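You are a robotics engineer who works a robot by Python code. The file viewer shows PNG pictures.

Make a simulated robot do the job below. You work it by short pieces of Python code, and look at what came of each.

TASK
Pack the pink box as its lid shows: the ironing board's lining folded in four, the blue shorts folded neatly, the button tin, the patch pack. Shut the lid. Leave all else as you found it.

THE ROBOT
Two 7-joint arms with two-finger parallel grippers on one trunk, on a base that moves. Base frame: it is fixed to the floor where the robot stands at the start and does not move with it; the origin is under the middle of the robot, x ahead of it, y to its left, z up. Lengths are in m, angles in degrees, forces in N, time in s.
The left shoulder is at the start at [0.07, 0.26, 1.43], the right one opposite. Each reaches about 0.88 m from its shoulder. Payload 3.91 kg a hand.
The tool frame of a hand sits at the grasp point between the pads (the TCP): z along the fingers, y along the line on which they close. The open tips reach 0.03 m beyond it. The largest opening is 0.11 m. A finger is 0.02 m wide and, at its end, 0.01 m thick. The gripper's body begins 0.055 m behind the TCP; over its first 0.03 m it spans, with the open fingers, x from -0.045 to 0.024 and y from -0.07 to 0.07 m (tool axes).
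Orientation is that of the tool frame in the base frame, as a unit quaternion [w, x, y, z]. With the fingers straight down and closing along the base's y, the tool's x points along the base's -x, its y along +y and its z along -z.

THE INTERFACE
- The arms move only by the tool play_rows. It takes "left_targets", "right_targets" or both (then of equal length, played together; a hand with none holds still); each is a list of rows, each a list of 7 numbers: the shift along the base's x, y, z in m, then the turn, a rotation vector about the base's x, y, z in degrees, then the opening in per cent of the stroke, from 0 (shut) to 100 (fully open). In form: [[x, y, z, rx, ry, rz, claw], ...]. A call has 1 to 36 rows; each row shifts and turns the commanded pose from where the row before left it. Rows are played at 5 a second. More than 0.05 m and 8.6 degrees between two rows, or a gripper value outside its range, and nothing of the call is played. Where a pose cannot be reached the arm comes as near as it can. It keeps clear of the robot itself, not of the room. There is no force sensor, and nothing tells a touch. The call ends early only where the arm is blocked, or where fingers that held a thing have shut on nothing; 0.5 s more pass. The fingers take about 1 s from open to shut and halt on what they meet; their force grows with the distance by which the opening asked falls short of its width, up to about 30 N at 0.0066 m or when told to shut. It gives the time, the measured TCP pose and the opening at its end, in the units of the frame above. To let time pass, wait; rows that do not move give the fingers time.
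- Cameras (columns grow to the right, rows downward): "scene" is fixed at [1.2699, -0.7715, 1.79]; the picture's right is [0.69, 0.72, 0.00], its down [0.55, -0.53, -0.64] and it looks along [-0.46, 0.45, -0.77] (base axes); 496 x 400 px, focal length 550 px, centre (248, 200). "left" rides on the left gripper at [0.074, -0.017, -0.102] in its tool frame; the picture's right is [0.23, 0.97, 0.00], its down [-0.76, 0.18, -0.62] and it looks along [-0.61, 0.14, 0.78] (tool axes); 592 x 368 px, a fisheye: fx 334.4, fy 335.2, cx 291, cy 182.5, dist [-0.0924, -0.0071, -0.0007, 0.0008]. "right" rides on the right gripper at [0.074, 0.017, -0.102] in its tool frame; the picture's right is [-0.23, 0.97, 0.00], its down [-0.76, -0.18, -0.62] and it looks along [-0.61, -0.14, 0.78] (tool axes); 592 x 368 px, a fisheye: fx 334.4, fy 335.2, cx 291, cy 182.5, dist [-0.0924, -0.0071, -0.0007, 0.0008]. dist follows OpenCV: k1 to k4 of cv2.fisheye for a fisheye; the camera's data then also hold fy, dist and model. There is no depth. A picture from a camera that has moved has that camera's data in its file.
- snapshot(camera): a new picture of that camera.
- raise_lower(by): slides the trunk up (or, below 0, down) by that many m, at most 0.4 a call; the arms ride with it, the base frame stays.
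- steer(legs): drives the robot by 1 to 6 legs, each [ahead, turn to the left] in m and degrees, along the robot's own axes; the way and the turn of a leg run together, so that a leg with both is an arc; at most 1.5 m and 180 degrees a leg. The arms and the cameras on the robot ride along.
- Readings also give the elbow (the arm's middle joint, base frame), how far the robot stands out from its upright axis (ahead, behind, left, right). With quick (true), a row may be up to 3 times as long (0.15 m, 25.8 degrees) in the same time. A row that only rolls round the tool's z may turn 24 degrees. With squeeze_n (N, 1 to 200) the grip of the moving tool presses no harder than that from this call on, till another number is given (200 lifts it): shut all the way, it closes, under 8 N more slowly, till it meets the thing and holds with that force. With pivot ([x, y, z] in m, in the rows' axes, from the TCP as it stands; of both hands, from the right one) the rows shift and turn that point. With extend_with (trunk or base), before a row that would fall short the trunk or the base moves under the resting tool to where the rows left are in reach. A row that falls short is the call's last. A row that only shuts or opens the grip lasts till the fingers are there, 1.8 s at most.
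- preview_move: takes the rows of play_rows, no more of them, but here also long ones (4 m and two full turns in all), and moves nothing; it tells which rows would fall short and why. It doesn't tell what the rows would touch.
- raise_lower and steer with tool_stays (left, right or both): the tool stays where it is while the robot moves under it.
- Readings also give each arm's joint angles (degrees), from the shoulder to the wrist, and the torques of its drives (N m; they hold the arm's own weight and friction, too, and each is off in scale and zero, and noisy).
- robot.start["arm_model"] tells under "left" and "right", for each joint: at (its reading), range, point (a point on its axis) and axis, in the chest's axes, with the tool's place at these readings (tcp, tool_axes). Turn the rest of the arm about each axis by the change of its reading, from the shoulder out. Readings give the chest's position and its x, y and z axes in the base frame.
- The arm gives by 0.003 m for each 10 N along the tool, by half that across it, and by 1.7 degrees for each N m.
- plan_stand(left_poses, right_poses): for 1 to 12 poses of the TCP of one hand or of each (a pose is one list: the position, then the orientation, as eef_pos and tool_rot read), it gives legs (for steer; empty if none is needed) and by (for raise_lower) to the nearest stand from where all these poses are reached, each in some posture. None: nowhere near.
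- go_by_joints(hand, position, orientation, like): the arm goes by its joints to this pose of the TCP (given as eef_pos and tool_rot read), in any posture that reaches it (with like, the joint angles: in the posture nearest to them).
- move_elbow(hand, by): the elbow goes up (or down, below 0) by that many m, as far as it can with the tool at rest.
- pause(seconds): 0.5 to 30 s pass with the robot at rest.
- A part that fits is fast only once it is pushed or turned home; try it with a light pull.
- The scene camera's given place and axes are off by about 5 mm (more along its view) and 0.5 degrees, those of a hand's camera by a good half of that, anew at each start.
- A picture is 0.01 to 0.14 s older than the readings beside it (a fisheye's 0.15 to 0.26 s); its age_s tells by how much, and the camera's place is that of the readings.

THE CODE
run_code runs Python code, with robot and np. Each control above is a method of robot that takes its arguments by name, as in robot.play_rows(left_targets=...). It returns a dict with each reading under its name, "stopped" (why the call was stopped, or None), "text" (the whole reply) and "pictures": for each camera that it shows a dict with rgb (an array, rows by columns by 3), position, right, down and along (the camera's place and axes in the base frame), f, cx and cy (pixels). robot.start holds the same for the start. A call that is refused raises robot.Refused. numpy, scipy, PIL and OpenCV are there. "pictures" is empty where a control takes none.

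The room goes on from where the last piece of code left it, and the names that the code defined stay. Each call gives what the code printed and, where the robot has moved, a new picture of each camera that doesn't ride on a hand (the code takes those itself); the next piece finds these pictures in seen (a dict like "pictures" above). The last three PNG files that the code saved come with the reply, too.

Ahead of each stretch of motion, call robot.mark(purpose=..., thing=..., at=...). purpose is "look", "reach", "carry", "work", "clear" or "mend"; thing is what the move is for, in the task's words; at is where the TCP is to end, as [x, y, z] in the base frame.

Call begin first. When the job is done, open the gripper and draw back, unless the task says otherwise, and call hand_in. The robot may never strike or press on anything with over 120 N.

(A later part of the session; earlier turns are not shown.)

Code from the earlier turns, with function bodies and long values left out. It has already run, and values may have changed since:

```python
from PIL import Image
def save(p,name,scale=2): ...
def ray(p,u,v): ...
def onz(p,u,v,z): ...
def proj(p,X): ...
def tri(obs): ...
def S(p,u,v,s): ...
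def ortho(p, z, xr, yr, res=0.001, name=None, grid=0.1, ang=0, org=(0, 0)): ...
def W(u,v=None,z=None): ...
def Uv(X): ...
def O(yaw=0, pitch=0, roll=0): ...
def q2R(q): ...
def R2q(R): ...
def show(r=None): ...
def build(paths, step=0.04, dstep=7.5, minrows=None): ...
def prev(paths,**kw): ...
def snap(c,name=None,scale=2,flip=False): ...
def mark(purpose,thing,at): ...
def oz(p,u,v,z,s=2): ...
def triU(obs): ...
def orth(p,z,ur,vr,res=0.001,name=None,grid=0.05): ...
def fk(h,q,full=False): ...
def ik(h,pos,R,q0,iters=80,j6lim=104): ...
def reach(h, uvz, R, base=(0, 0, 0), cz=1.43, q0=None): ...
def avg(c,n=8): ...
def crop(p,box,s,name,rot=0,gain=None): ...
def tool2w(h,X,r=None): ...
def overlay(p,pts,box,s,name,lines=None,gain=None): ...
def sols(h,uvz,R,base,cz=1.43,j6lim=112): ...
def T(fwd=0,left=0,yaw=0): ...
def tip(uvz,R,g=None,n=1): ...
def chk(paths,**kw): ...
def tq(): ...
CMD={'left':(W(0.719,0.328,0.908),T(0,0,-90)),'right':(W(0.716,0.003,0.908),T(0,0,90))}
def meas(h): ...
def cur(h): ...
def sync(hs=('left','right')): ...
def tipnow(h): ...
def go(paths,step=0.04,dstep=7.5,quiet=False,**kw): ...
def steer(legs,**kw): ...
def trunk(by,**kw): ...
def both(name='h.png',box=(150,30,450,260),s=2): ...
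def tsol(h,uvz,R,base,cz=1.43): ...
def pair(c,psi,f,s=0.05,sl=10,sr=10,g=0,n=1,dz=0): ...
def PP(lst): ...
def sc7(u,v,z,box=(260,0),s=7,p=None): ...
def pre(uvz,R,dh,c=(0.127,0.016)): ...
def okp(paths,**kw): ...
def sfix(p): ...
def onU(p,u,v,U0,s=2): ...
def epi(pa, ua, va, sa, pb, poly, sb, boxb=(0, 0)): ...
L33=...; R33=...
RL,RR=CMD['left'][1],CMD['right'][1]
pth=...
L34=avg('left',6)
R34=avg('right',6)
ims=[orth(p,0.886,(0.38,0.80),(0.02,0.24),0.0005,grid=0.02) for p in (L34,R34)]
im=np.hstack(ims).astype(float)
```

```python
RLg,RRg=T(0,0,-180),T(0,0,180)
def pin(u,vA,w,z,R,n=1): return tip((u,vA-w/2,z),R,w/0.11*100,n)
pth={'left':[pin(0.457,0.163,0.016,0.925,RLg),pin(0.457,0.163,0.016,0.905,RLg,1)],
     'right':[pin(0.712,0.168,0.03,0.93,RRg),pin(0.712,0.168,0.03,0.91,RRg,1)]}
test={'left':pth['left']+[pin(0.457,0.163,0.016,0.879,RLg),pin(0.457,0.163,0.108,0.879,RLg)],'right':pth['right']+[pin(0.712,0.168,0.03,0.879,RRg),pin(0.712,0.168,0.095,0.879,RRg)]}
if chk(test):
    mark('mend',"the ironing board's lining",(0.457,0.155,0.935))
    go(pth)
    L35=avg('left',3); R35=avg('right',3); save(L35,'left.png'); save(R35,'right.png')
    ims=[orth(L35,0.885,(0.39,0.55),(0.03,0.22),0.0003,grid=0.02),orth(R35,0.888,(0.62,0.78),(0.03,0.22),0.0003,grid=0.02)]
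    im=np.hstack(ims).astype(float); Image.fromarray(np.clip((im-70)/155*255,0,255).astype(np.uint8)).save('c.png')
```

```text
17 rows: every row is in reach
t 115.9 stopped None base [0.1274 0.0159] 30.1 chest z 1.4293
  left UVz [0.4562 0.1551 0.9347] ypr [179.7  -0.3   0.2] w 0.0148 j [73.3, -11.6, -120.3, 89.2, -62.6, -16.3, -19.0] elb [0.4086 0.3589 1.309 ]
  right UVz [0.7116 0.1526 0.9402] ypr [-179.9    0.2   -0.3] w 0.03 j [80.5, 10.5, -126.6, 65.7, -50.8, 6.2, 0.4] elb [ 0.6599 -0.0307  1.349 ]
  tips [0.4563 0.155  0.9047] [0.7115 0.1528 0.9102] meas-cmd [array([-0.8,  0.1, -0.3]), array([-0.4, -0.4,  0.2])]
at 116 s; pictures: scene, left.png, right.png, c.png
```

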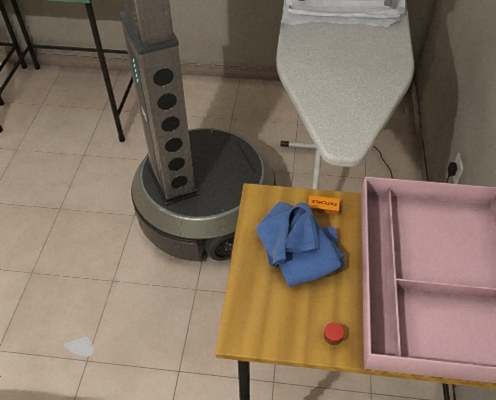

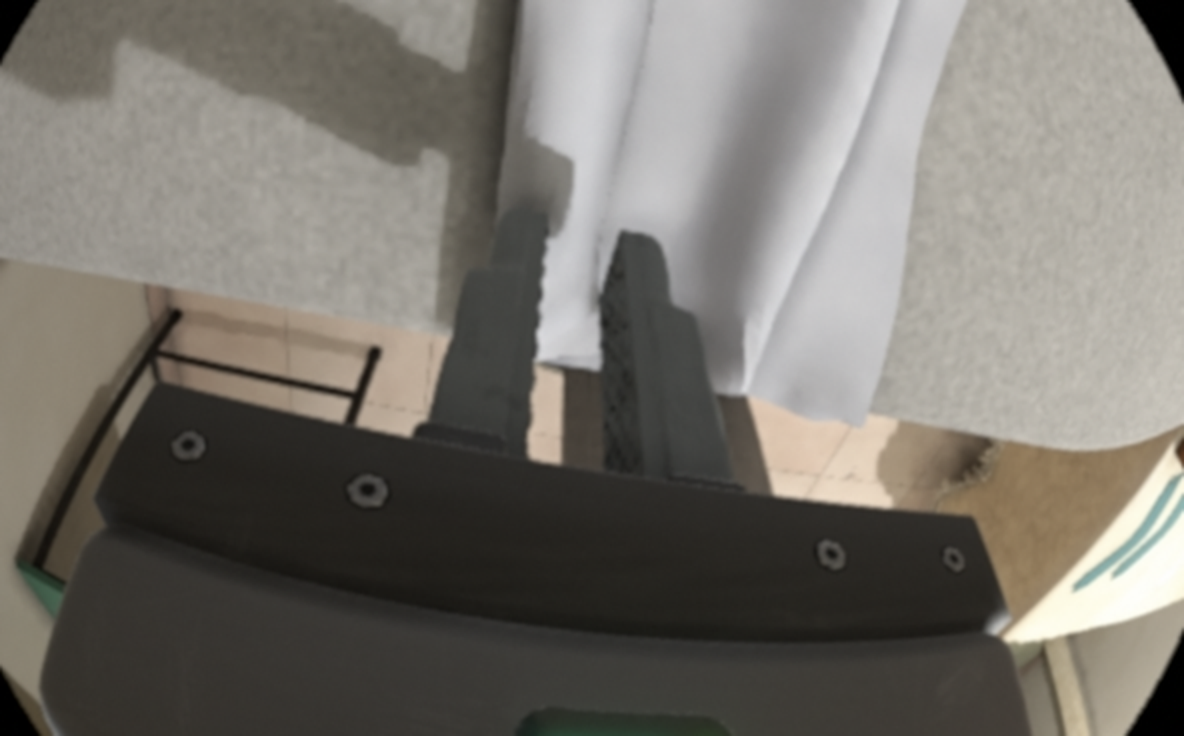

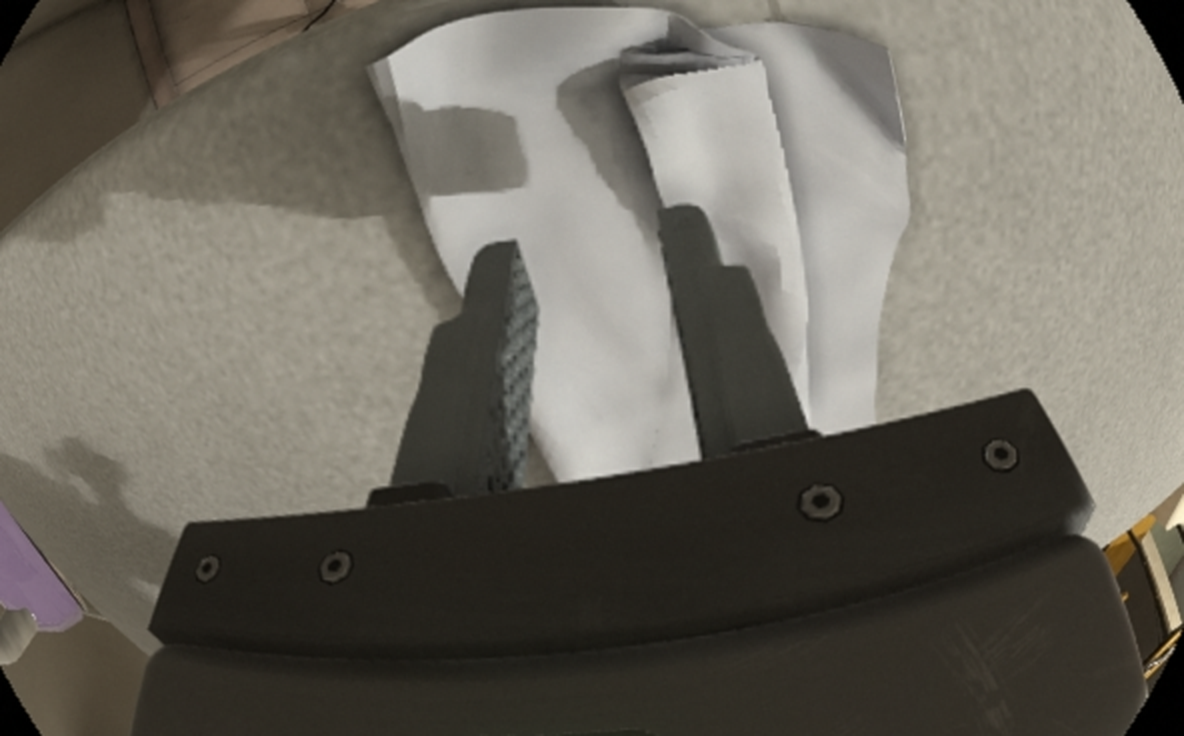

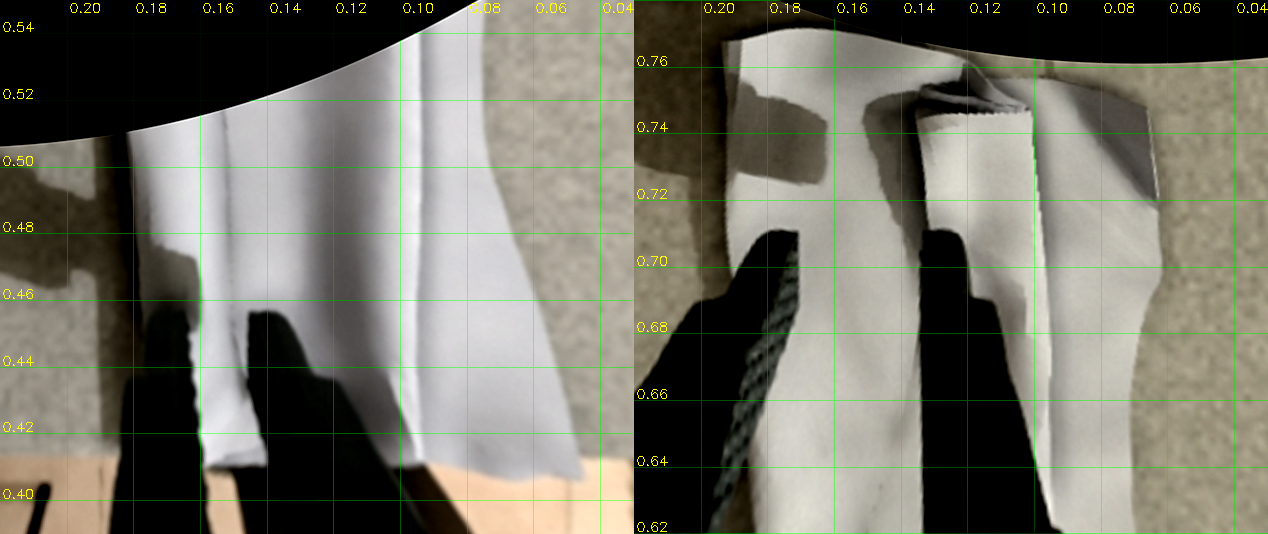

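```python
pth={'left':[pin(0.457,0.164,0.015,0.879,RLg,2),pin(0.457,0.164,0.015,0.879,RLg,1),pin(0.457,0.164,0.108,0.879,RLg,9),(None,None,None,1)],
     'right':[pin(0.715,0.170,0.022,0.879,RRg,2),pin(0.715,0.170,0.022,0.879,RRg,1),pin(0.715,0.170,0.10,0.879,RRg,9),(None,None,None,1)]}
if chk(pth):
    mark('work',"the ironing board's lining",(0.457,0.11,0.909))
    go(pth)
    L36=avg('left',3); R36=avg('right',3); save(L36,'left.png'); save(R36,'right.png'); S36=avg('scene',4); crop(S36,(260,0,430,90),7,'a.png',gain=(40,230))
```

```text
13 rows: every row is in reach
t 119.4 stopped None base [0.1274 0.0159] 30.1 chest z 1.4305
  left UVz [0.4572 0.1093 0.9114] ypr [179.8  -0.2   0.1] w 0.1077 j [66.5, -17.0, -118.2, 79.7, -65.3, -18.5, -22.0] elb [0.4027 0.3158 1.276 ]
  right UVz [0.7152 0.1217 0.9113] ypr [-179.9   -0.     0. ] w 0.0999 j [77.4, 13.2, -127.6, 65.4, -48.1, 4.1, -2.1] elb [ 0.6624 -0.0496  1.33  ]
  tips [0.4573 0.1092 0.8814] [0.7152 0.1217 0.8813] meas-cmd [array([ 0.2, -0.7,  2.4]), array([0.2, 1.7, 2.3])]
at 119 s; pictures: scene, left.png, right.png, a.png
```

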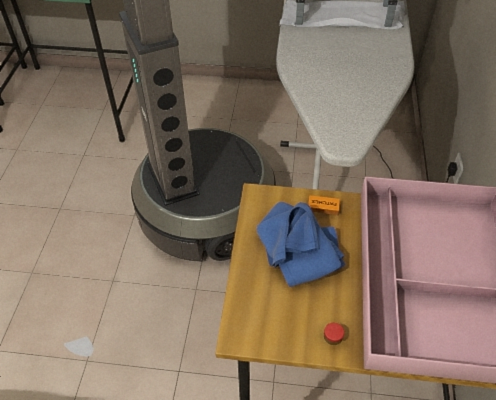

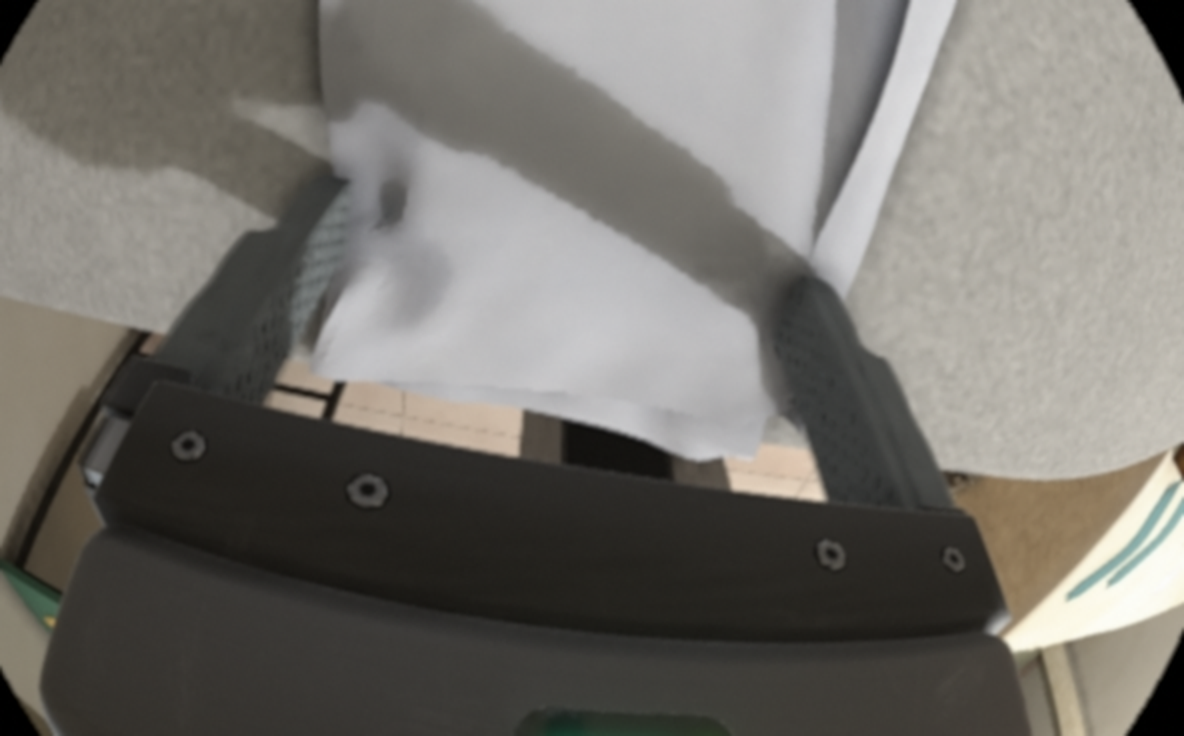

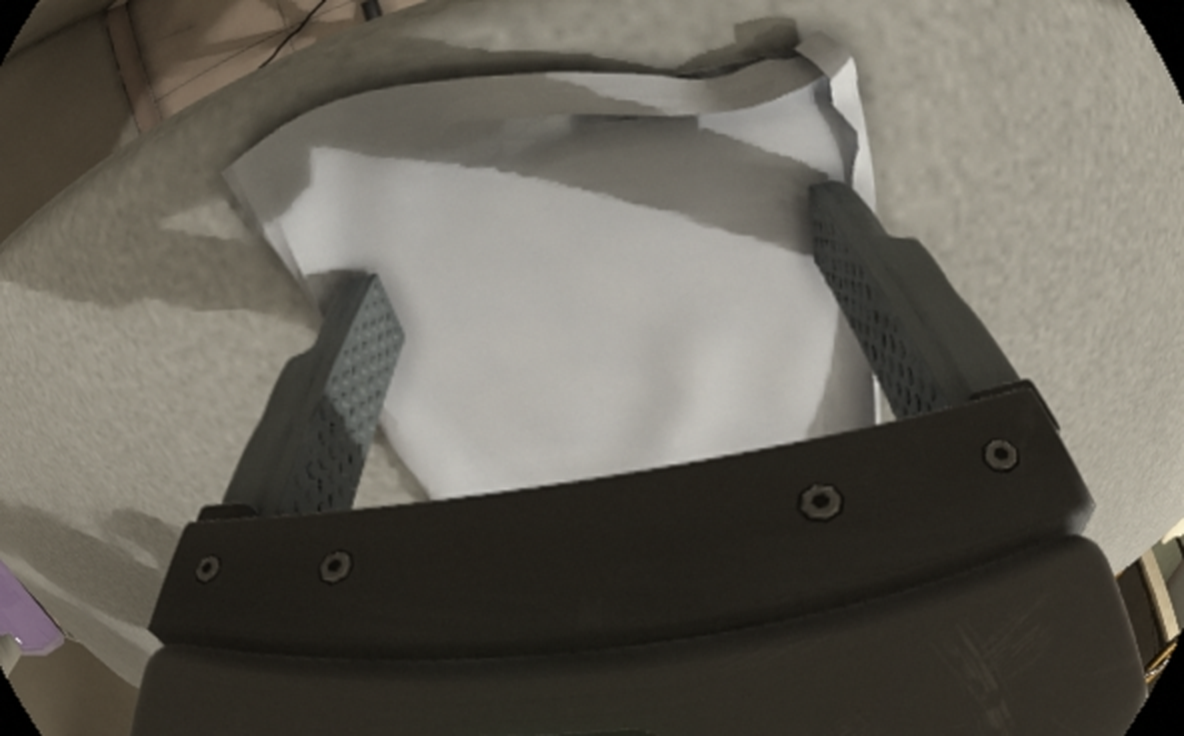

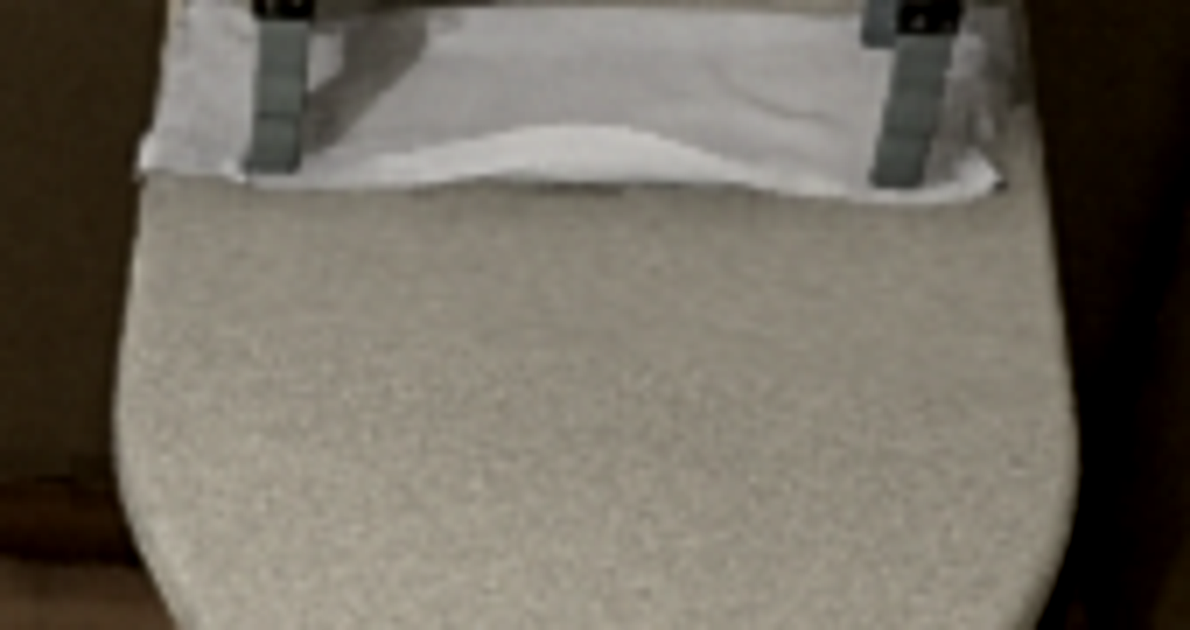

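```python
pth={'left':[pin(0.442,0.164,0.108,0.879,RLg,2),pin(0.442,0.164,0.108,0.92,RLg,2),tip((0.50,0.27,0.97),T(12,0,-135),50)],
     'right':[pin(0.700,0.170,0.10,0.879,RRg,2),pin(0.700,0.170,0.10,0.92,RRg,2),tip((0.66,0.24,0.97),T(0,8,135),50)]}
pth['left'][2]=tip((0.50,0.33,0.97),T(12,0,-135),50)
if chk(pth):
    mark('reach',"the ironing board's lining",(0.55,0.2,1.0))
    go(pth)
    steer([[0,-20]])
    L37=avg('left',3); R37=avg('right',3); save(L37,'left.png'); save(R37,'right.png'); S37=avg('scene',4)
    ims=[orth(p,0.884,(0.36,0.80),(0.0,0.23),0.0005,grid=0.02) for p in (L37,R37,sfix(S37))]
    im=np.hstack(ims).astype(float); Image.fromarray(np.clip((im-70)/155*255,0,255).astype(np.uint8)).save('c.png')
```

```text
11 rows: every row is in reach
t 122.8 stopped None base [0.1274 0.0159] 30.1 chest z 1.4293
  left UVz [0.4935 0.3295 0.999 ] ypr [-134.3   -8.7    8.6] w 0.0551 j [77.0, 16.8, -107.3, 101.9, -64.0, -26.3, 6.4] elb [0.3283 0.524  1.337 ]
  right UVz [0.6598 0.2365 0.9994] ypr [135.2   5.9  -5.8] w 0.0551 j [79.4, 9.4, -107.3, 72.1, -60.4, -4.6, 48.0] elb [ 0.6552 -0.019   1.35  ]
  tips [0.4998 0.3296 0.9697] [0.6597 0.2408 0.9697] meas-cmd [array([-0.2, -0.5, -0.3]), array([-0.2,  0.7, -0.3])]
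t 124.5 stopped None base [0.1292 0.011 ] 9.8 chest z 1.4293
  left UVz [0.58   0.1856 0.999 ] ypr [-154.5   -8.6    8.8] w 0.0551 j [77.0, 16.7, -107.2, 101.8, -64.0, -26.2, 6.4] elb [0.4919 0.4236 1.337 ]
  right UVz [0.7037 0.0413 0.9999] ypr [115.1   5.9  -5.7] w 0.0551 j [79.4, 9.4, -107.3, 72.1, -60.5, -4.6, 48.0] elb [ 0.6118 -0.1986  1.351 ]
at 124 s; pictures: scene, left.png, right.png, c.png
```

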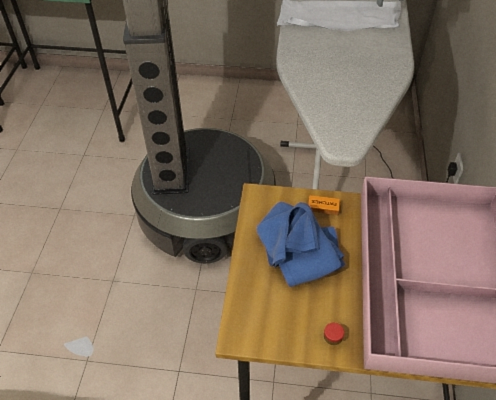

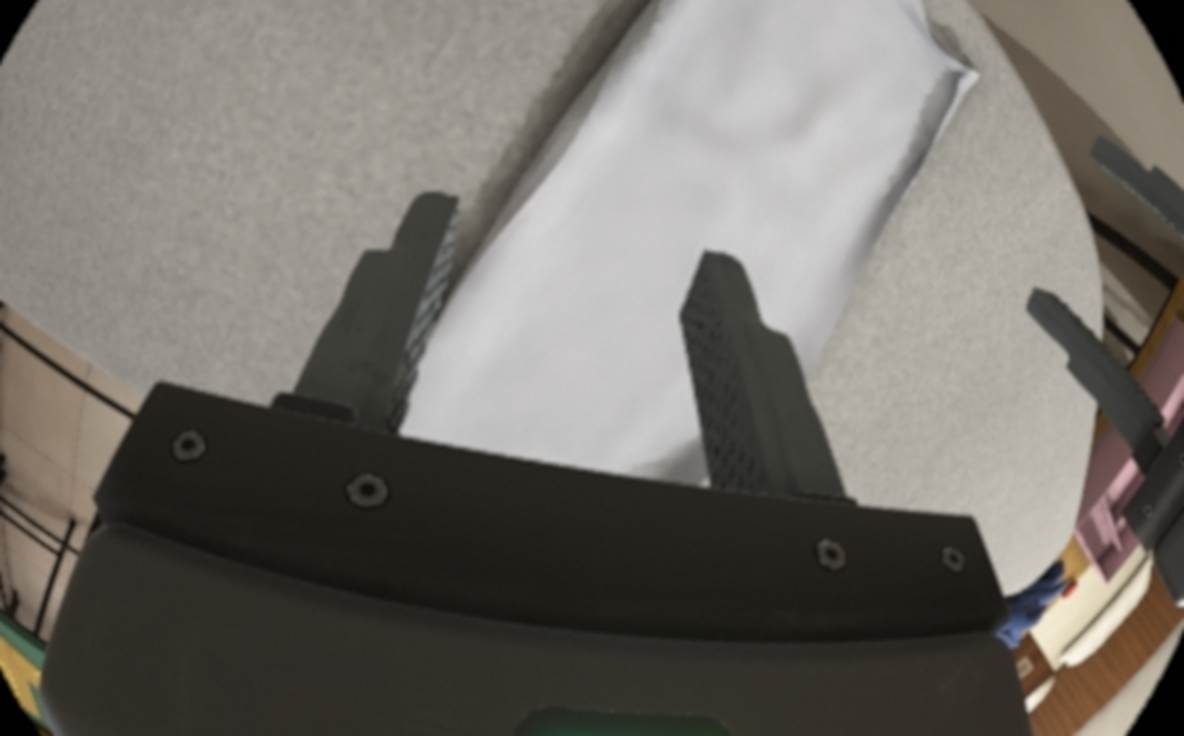

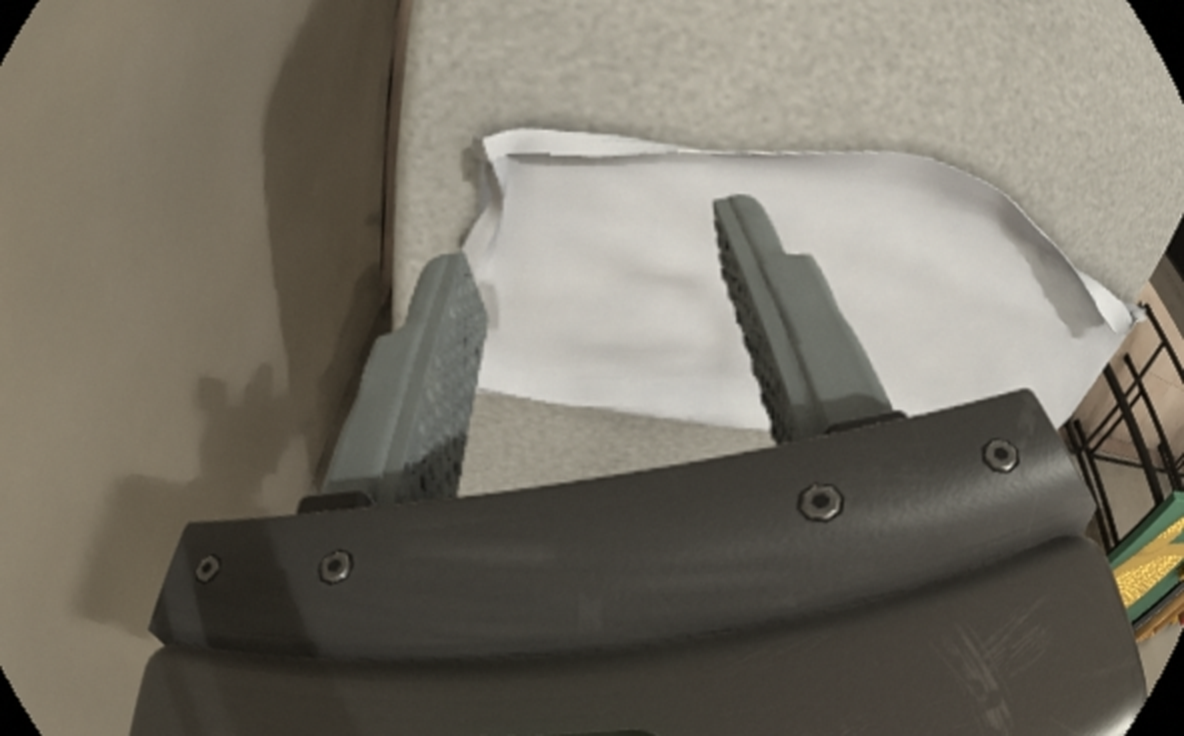

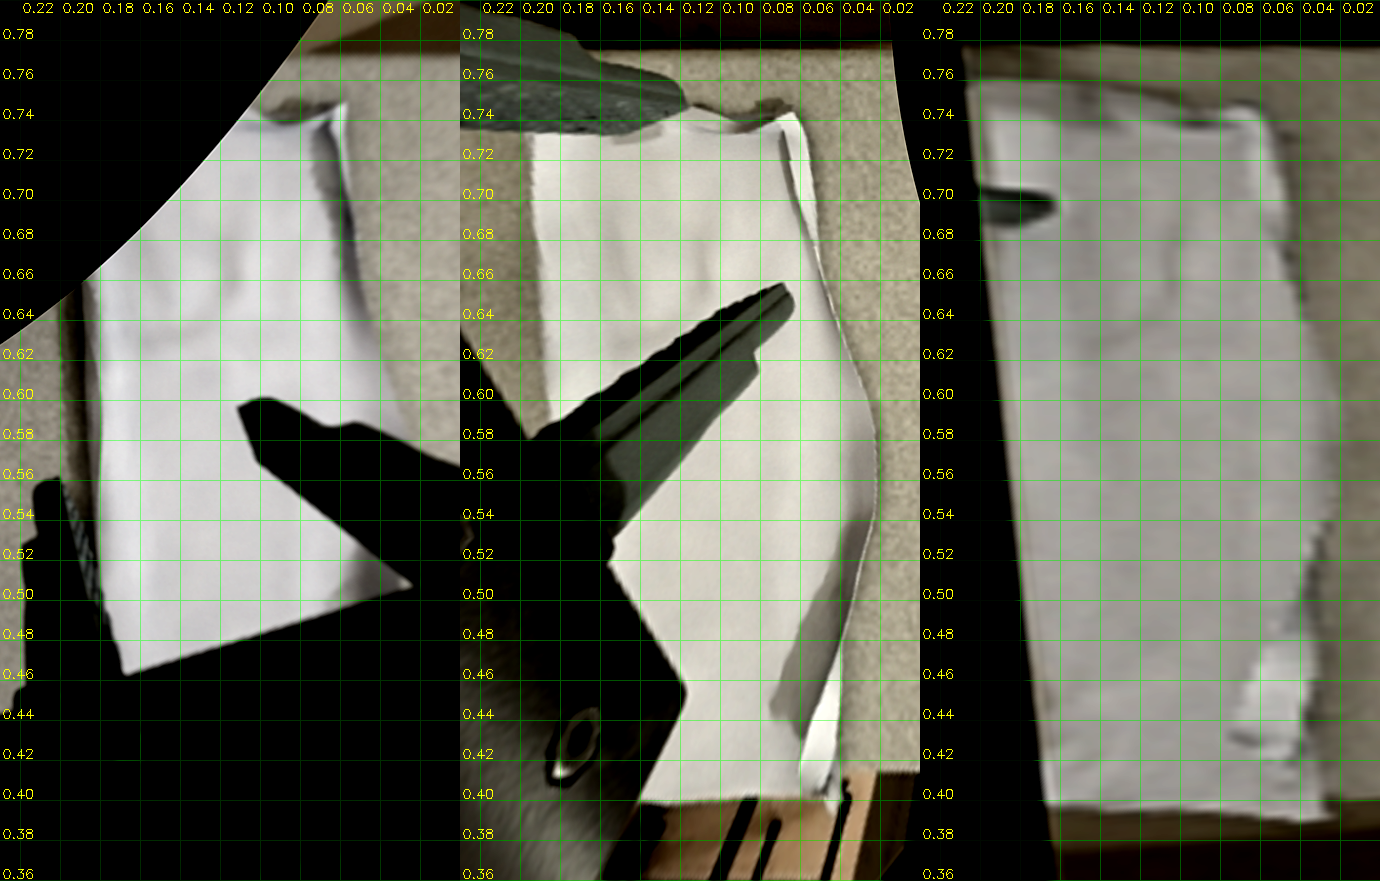

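```python
for sp in (14,18,22):
    RLg,RRg=T(0,-sp,-90),T(0,0,90); zl=0.8785+0.01*np.sin(np.radians(sp))
    pth={'left':[tip((0.66,0.21,0.95),T(6,-10,-115),35),tip((0.729,0.180,0.91),RLg,31)],
         'right':[tip((0.712,0.065,0.945),T(0,3,100),35),tip((0.716,0.097,0.91),RRg,31)]}
    test={'left':pth['left']+[tip((0.729,0.18,zl),RLg,31)],'right':pth['right']+[tip((0.716,0.097,0.878),RRg,31)]}
    if chk(test):
        mark('reach',"the ironing board's lining",(0.716,0.097,0.94))
        go(pth)
        L38=avg('left',3); R38=avg('right',3); save(L38,'left.png'); save(R38,'right.png')
        ims=[orth(L38,0.885,(0.66,0.79),(0.11,0.23),0.0002,grid=0.02),orth(R38,0.885,(0.66,0.79),(0.04,0.16),0.0002,grid=0.02)]
        im=np.hstack(ims).astype(float); Image.fromarray(np.clip((im-70)/155*255,0,255).astype(np.uint8)).save('c.png')
        break
```

```text
11 rows: every row is in reach
t 128.1 stopped None base [0.1292 0.011 ] 9.8 chest z 1.4292
  left UVz [0.7291 0.1866 0.9384] ypr [-90.1  14.    0.1] w 0.0352 j [69.4, -8.4, -109.2, 17.2, -60.2, 21.3, 22.2] elb [0.5047 0.2587 1.29  ]
  right UVz [0.7163 0.0945 0.9398] ypr [89.8  0.  -0.1] w 0.034 j [70.6, -16.1, -115.9, 22.7, -64.5, 10.4, 55.5] elb [ 0.5453 -0.0436  1.298 ]
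  tips [0.7291 0.1793 0.9093] [0.7164 0.0945 0.9098] meas-cmd [array([ 0.1, -0.7, -0.7]), array([ 0.3, -2.5, -0.2])]
at 128 s; pictures: scene, left.png, right.png, c.png
```

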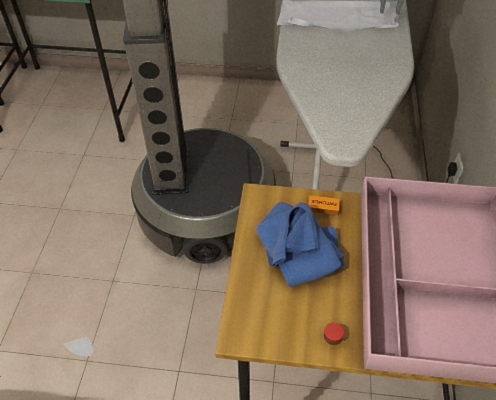

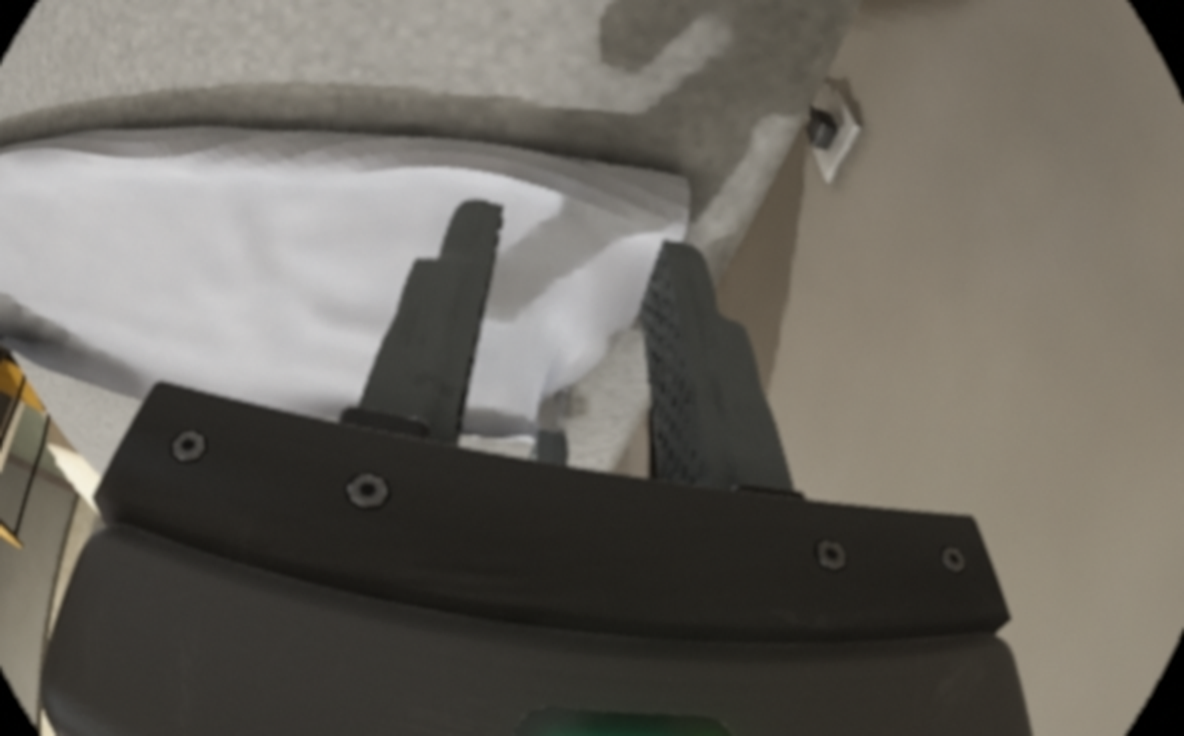

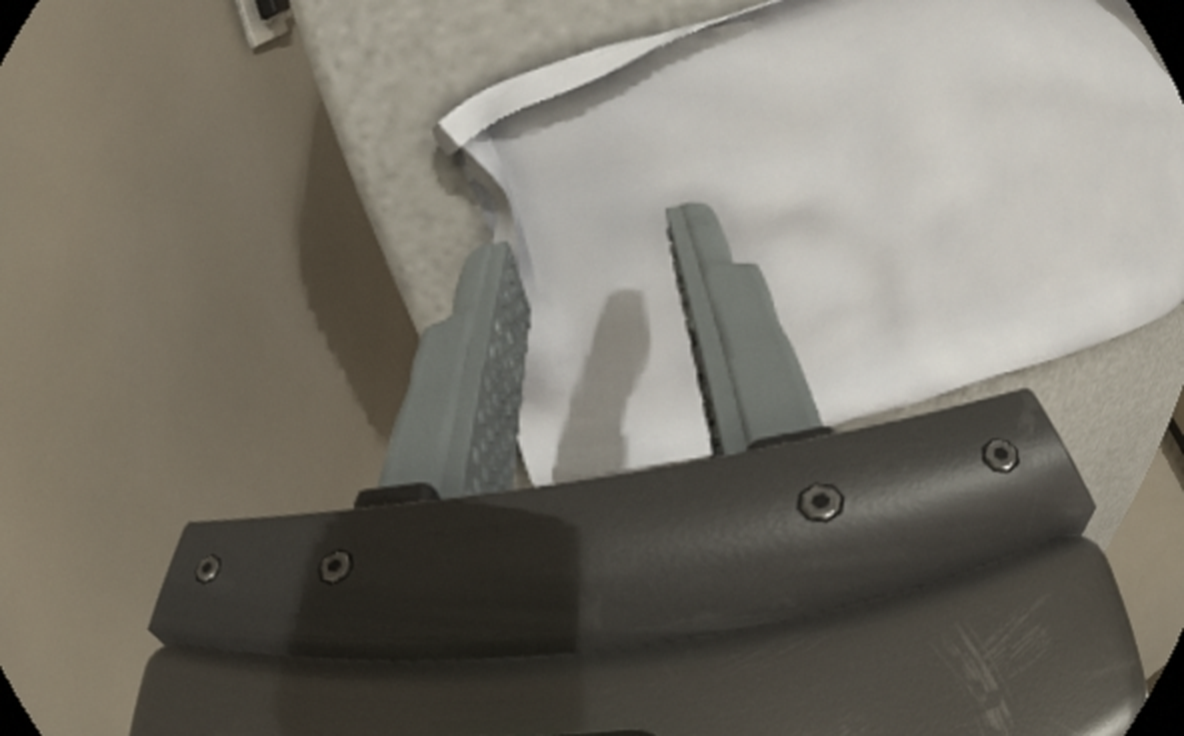

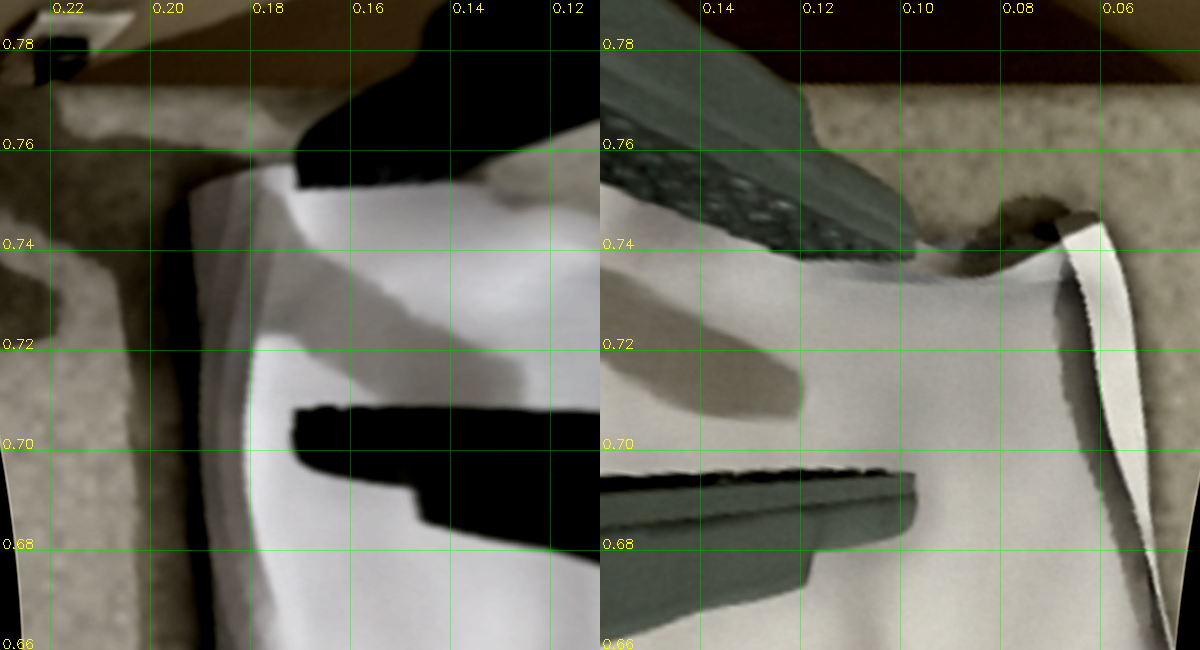

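```python
pth={'left':[tip((0.725,0.180,0.89),RLg,31,1),tip((0.725,0.180,zl),RLg,31,2),(None,None,31,1),(None,None,0,1)],
     'right':[tip((0.709,0.099,0.89),RRg,31,1),tip((0.709,0.099,0.878),RRg,31,2),(None,None,31,1),(None,None,0,1)]}
if chk(pth):
    mark('reach',"the ironing board's lining",(0.709,0.099,0.908))
    go(pth)
    L39,R39=both('h.png',(100,0,500,260),2)
arc=[(0.69,0.925,4),(0.64,0.975,16),(0.575,0.995,28),(0.51,0.97,38),(0.46,0.93,42),(0.432,0.902,42)]
def arcp(arc,f=1.0,spr=8):
    n=len(arc)
    return {'left':[tip((u+0.016*(1-(i+1)/n),0.180-0.014*(i+1)/n,z),T(t*f,-sp,-90),0,2) for i,(u,z,t) in enumerate(arc)],
            'right':[tip((u,0.099-0.014*(i+1)/n,z),T(t*f,spr*min(1,(i+1)/3),90),0,2) for i,(u,z,t) in enumerate(arc)]}
for f,spr in [(1,12),(1,20),(0.8,15),(0.6,15)]:
    print(f,spr,okp(arcp(arc,f,spr))[1][:300])
```

```text
5 rows: every row is in reach
t 134.3 stopped None base [0.1292 0.011 ] 9.8 chest z 1.4287
  left UVz [0.7253 0.1862 0.9127] ypr [-90.2  14.    0.3] w 0.0078 j [67.4, -10.4, -124.0, 15.7, -50.8, 31.9, 31.9] elb [0.4958 0.2479 1.271 ]
  right UVz [0.7102 0.0976 0.9113] ypr [90.  -0.  -0.3] w 0.0081 j [67.0, -21.0, -134.6, 15.9, -56.3, 25.0, 63.2] elb [ 0.5199 -0.0226  1.274 ]
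  tips [0.7254 0.1789 0.8836] [0.7103 0.0976 0.8813] meas-cmd [array([ 0.3, -1.1,  2.7]), array([ 1.2, -1.4,  3.3])]
1 12 right hand would fall short: row 8, 9, 10, 11, 12 (row 8: joint 2, 5 at its end (1 is at the shoulder); short by 0.012 m and 2.0 degrees; another posture of the arm reaches the last pose; with extend_with the robot looks for a place from which the rows are in reach)
1 20 right hand would fall short: row 9, 10, 11, 12 (row 9: joint 2, 5 at its end (1 is at the shoulder); short by 0.034 m and 2.0 degrees; another posture of the arm reaches the last pose; with extend_with the robot looks for a place from which the rows are in reach)
0.8 15 right hand would fall short: row 10, 11, 12 (row 10: joint 2, 5 at its end (1 is at the shoulder); short by 0.022 m and 1.0 degrees; another posture of the arm reaches the last pose; with extend_with the robot looks for a place from which the rows are in reach)
0.6 15 every row is in reach
at 134 s; pictures: scene, h.png
```

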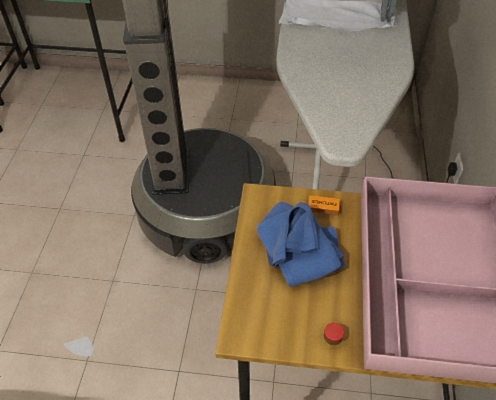

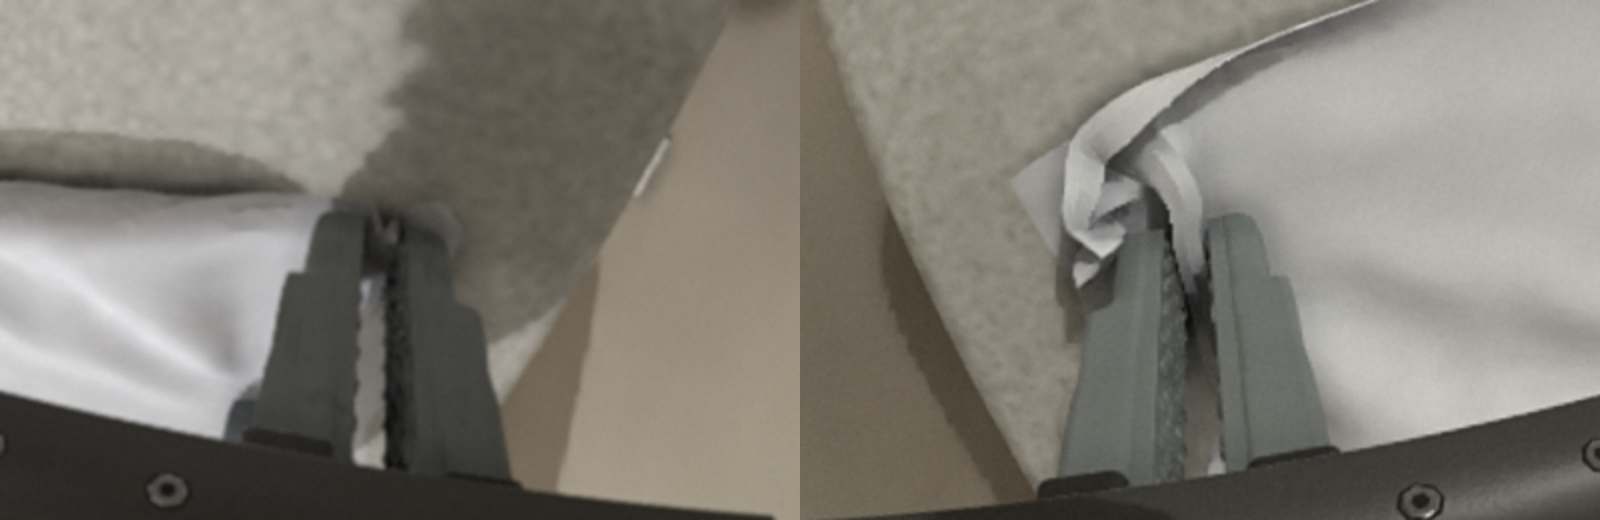

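```python
pth={'left':[tip((0.705,0.179,0.925),T(5,-14,-90),0,2),tip((0.655,0.179,0.97),T(18,-13,-90),0,2),tip((0.61,0.179,0.985),T(32,-12,-90),0,2)],
     'right':[tip((0.69,0.098,0.925),T(5,4,90),0,2),tip((0.643,0.097,0.968),T(18,10,90),0,2),tip((0.60,0.096,0.982),T(32,14,90),0,2)]}
if chk(pth):
    mark('work',"the ironing board's lining",(0.585,0.09,1.005))
    go(pth)
    L40=snap('left','left.png'); R40=snap('right','right.png'); S40=avg('scene',4); crop(S40,(260,0,430,90),7,'a.png',gain=(40,230))
```

```text
6 rows: every row is in reach
t 137.0 stopped None base [0.1292 0.011 ] 9.8 chest z 1.4295
  left UVz [0.595  0.1844 1.0096] ypr [-96.5  10.   32.6] w 0.0074 j [57.3, 29.4, -86.8, 111.0, -50.8, -51.9, 41.3] elb [0.4112 0.4892 1.245 ]
  right UVz [0.5841 0.0869 1.0074] ypr [ 97.7  12.1 -32.8] w 0.0078 j [72.7, 3.6, -110.2, 105.5, -70.1, -56.8, 105.1] elb [ 0.5949 -0.1625  1.306 ]
  tips [0.6105 0.1782 0.9847] [0.5995 0.0943 0.9827] meas-cmd [array([ 0.5, -0.9, -0.3]), array([-0.4, -1.8,  0.7])]
at 138 s; pictures: scene, left.png, right.png, a.png
```

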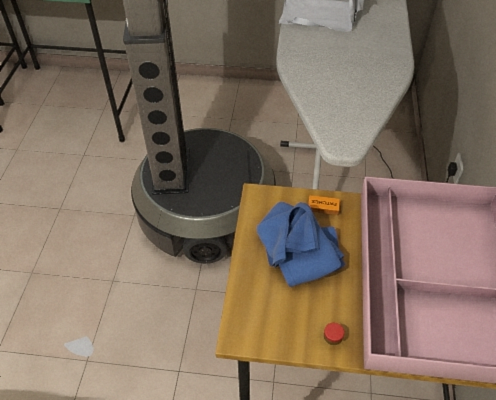

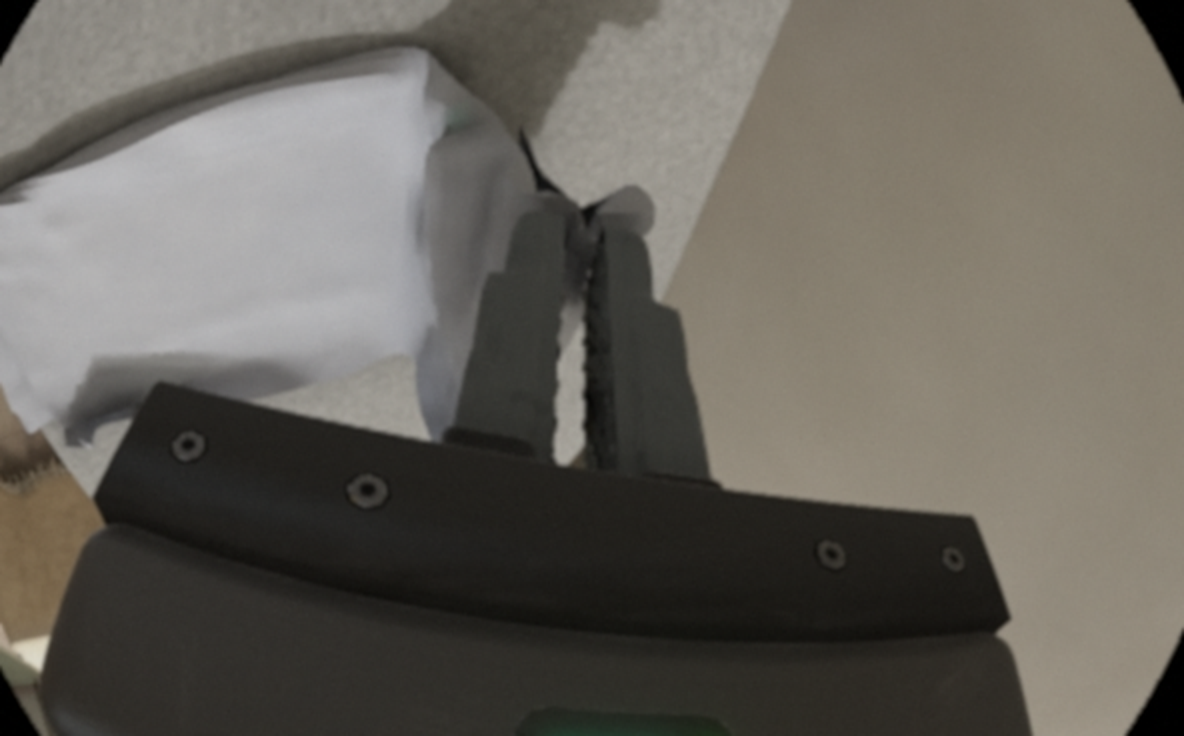

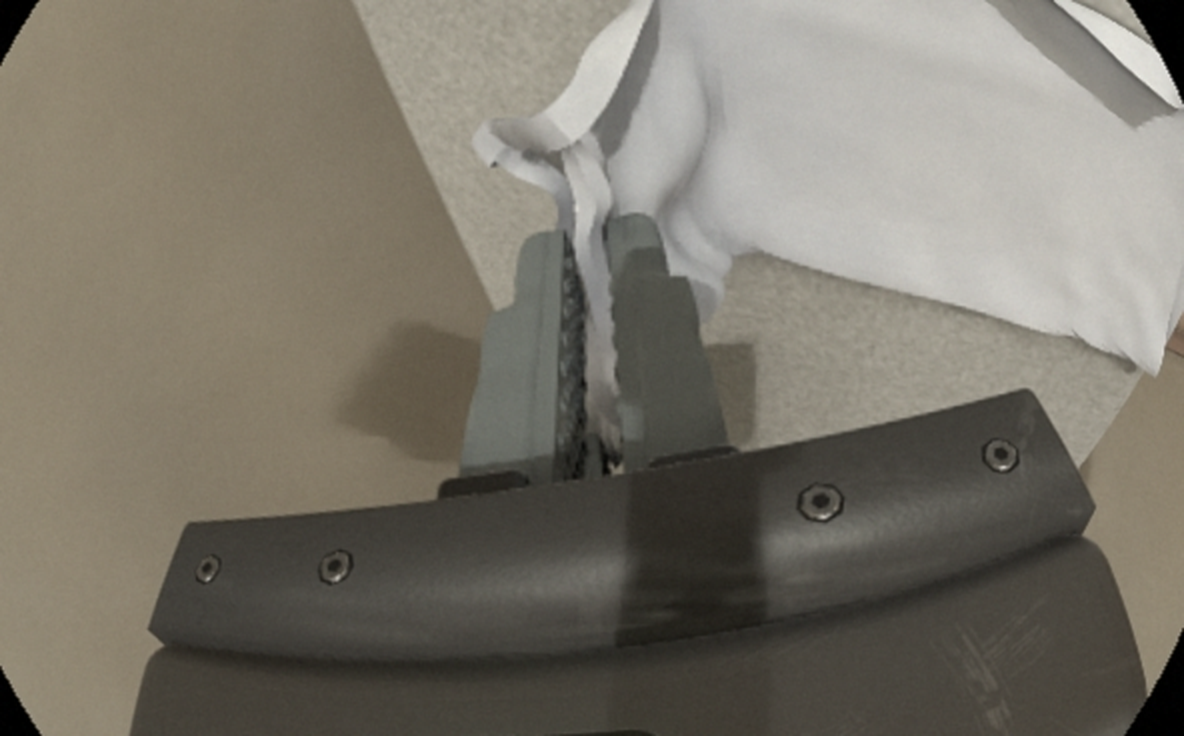

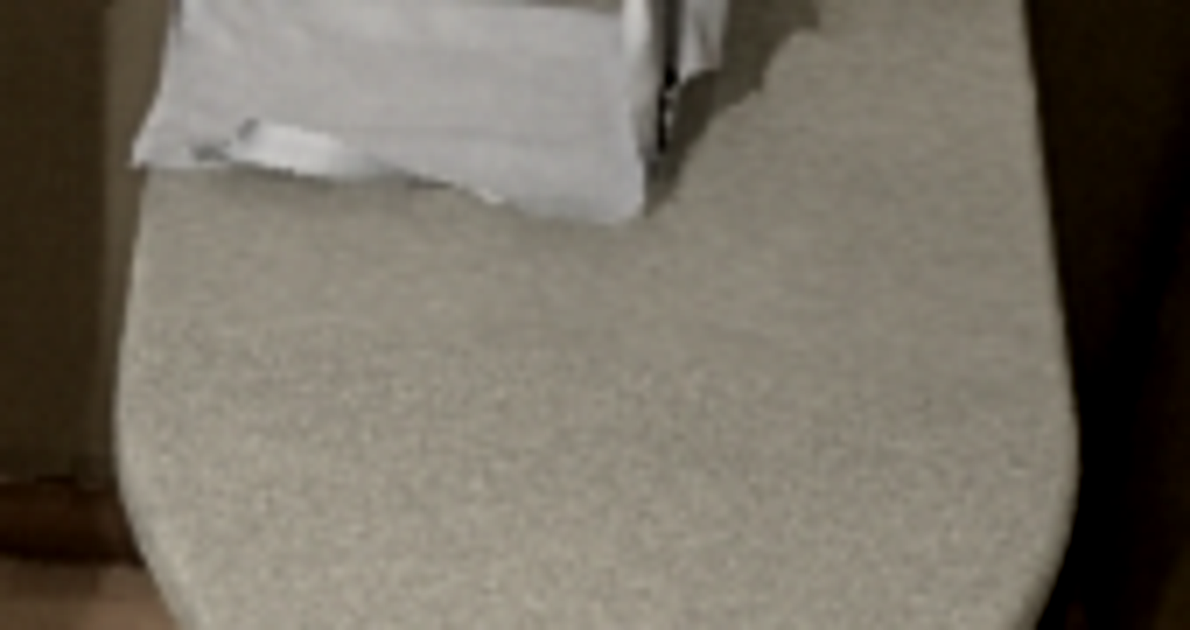

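```python
mark('work',"the ironing board's lining",(0.41,0.075,0.925))
steer([[-0.095,0]])
print(tipnow('left'),tipnow('right'))
for f in (48,42,35):
    pth={'left':[tip((0.47,0.166,0.945),T(f-6,-12,-90),0,2),tip((0.434,0.166,0.903),T(f,-12,-90),0,3)],
         'right':[tip((0.465,0.083,0.943),T(f-6,16,90),0,2),tip((0.432,0.083,0.903),T(f,16,90),0,3)]}
    if chk(pth):
        go(pth)
        L41=snap('left','left.png'); R41=snap('right','right.png'); S41=avg('scene',4); crop(S41,(240,0,410,90),7,'a.png',gain=(40,230))
        break
```

```text
t 139.7 stopped None base [0.0329 0.0008] 9.8 chest z 1.4295
  left UVz [0.5019 0.1682 1.0088] ypr [-96.5  10.1  32.5] w 0.0074 j [57.3, 29.4, -86.8, 111.0, -50.8, -51.9, 41.3] elb [0.3175 0.4732 1.245 ]
  right UVz [0.4916 0.0707 1.0062] ypr [ 97.5  11.9 -32.6] w 0.0078 j [72.6, 3.6, -110.2, 105.4, -69.9, -56.8, 104.9] elb [ 0.5   -0.18   1.306]
[0.5174 0.162  0.9839] [0.5069 0.078  0.9815]
5 rows: every row is in reach
t 141.3 stopped None base [0.0329 0.0009] 9.8 chest z 1.4291
  left UVz [0.4107 0.1721 0.9237] ypr [-99.    7.8  48.5] w 0.007 j [32.3, 33.8, -105.6, 110.5, 43.6, -51.8, -38.4] elb [0.1934 0.4785 1.145 ]
  right UVz [0.4091 0.0744 0.9232] ypr [102.1  10.6 -49.4] w 0.0078 j [52.2, -3.6, -117.9, 95.6, -73.3, -90.3, 108.2] elb [ 0.4223 -0.1469  1.187 ]
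  tips [0.4325 0.1659 0.904 ] [0.4306 0.0827 0.904 ] meas-cmd [array([-1.5, -0.2,  1.1]), array([-1.5, -0.3,  0.9])]
at 142 s; pictures: scene, left.png, right.png, a.png
```

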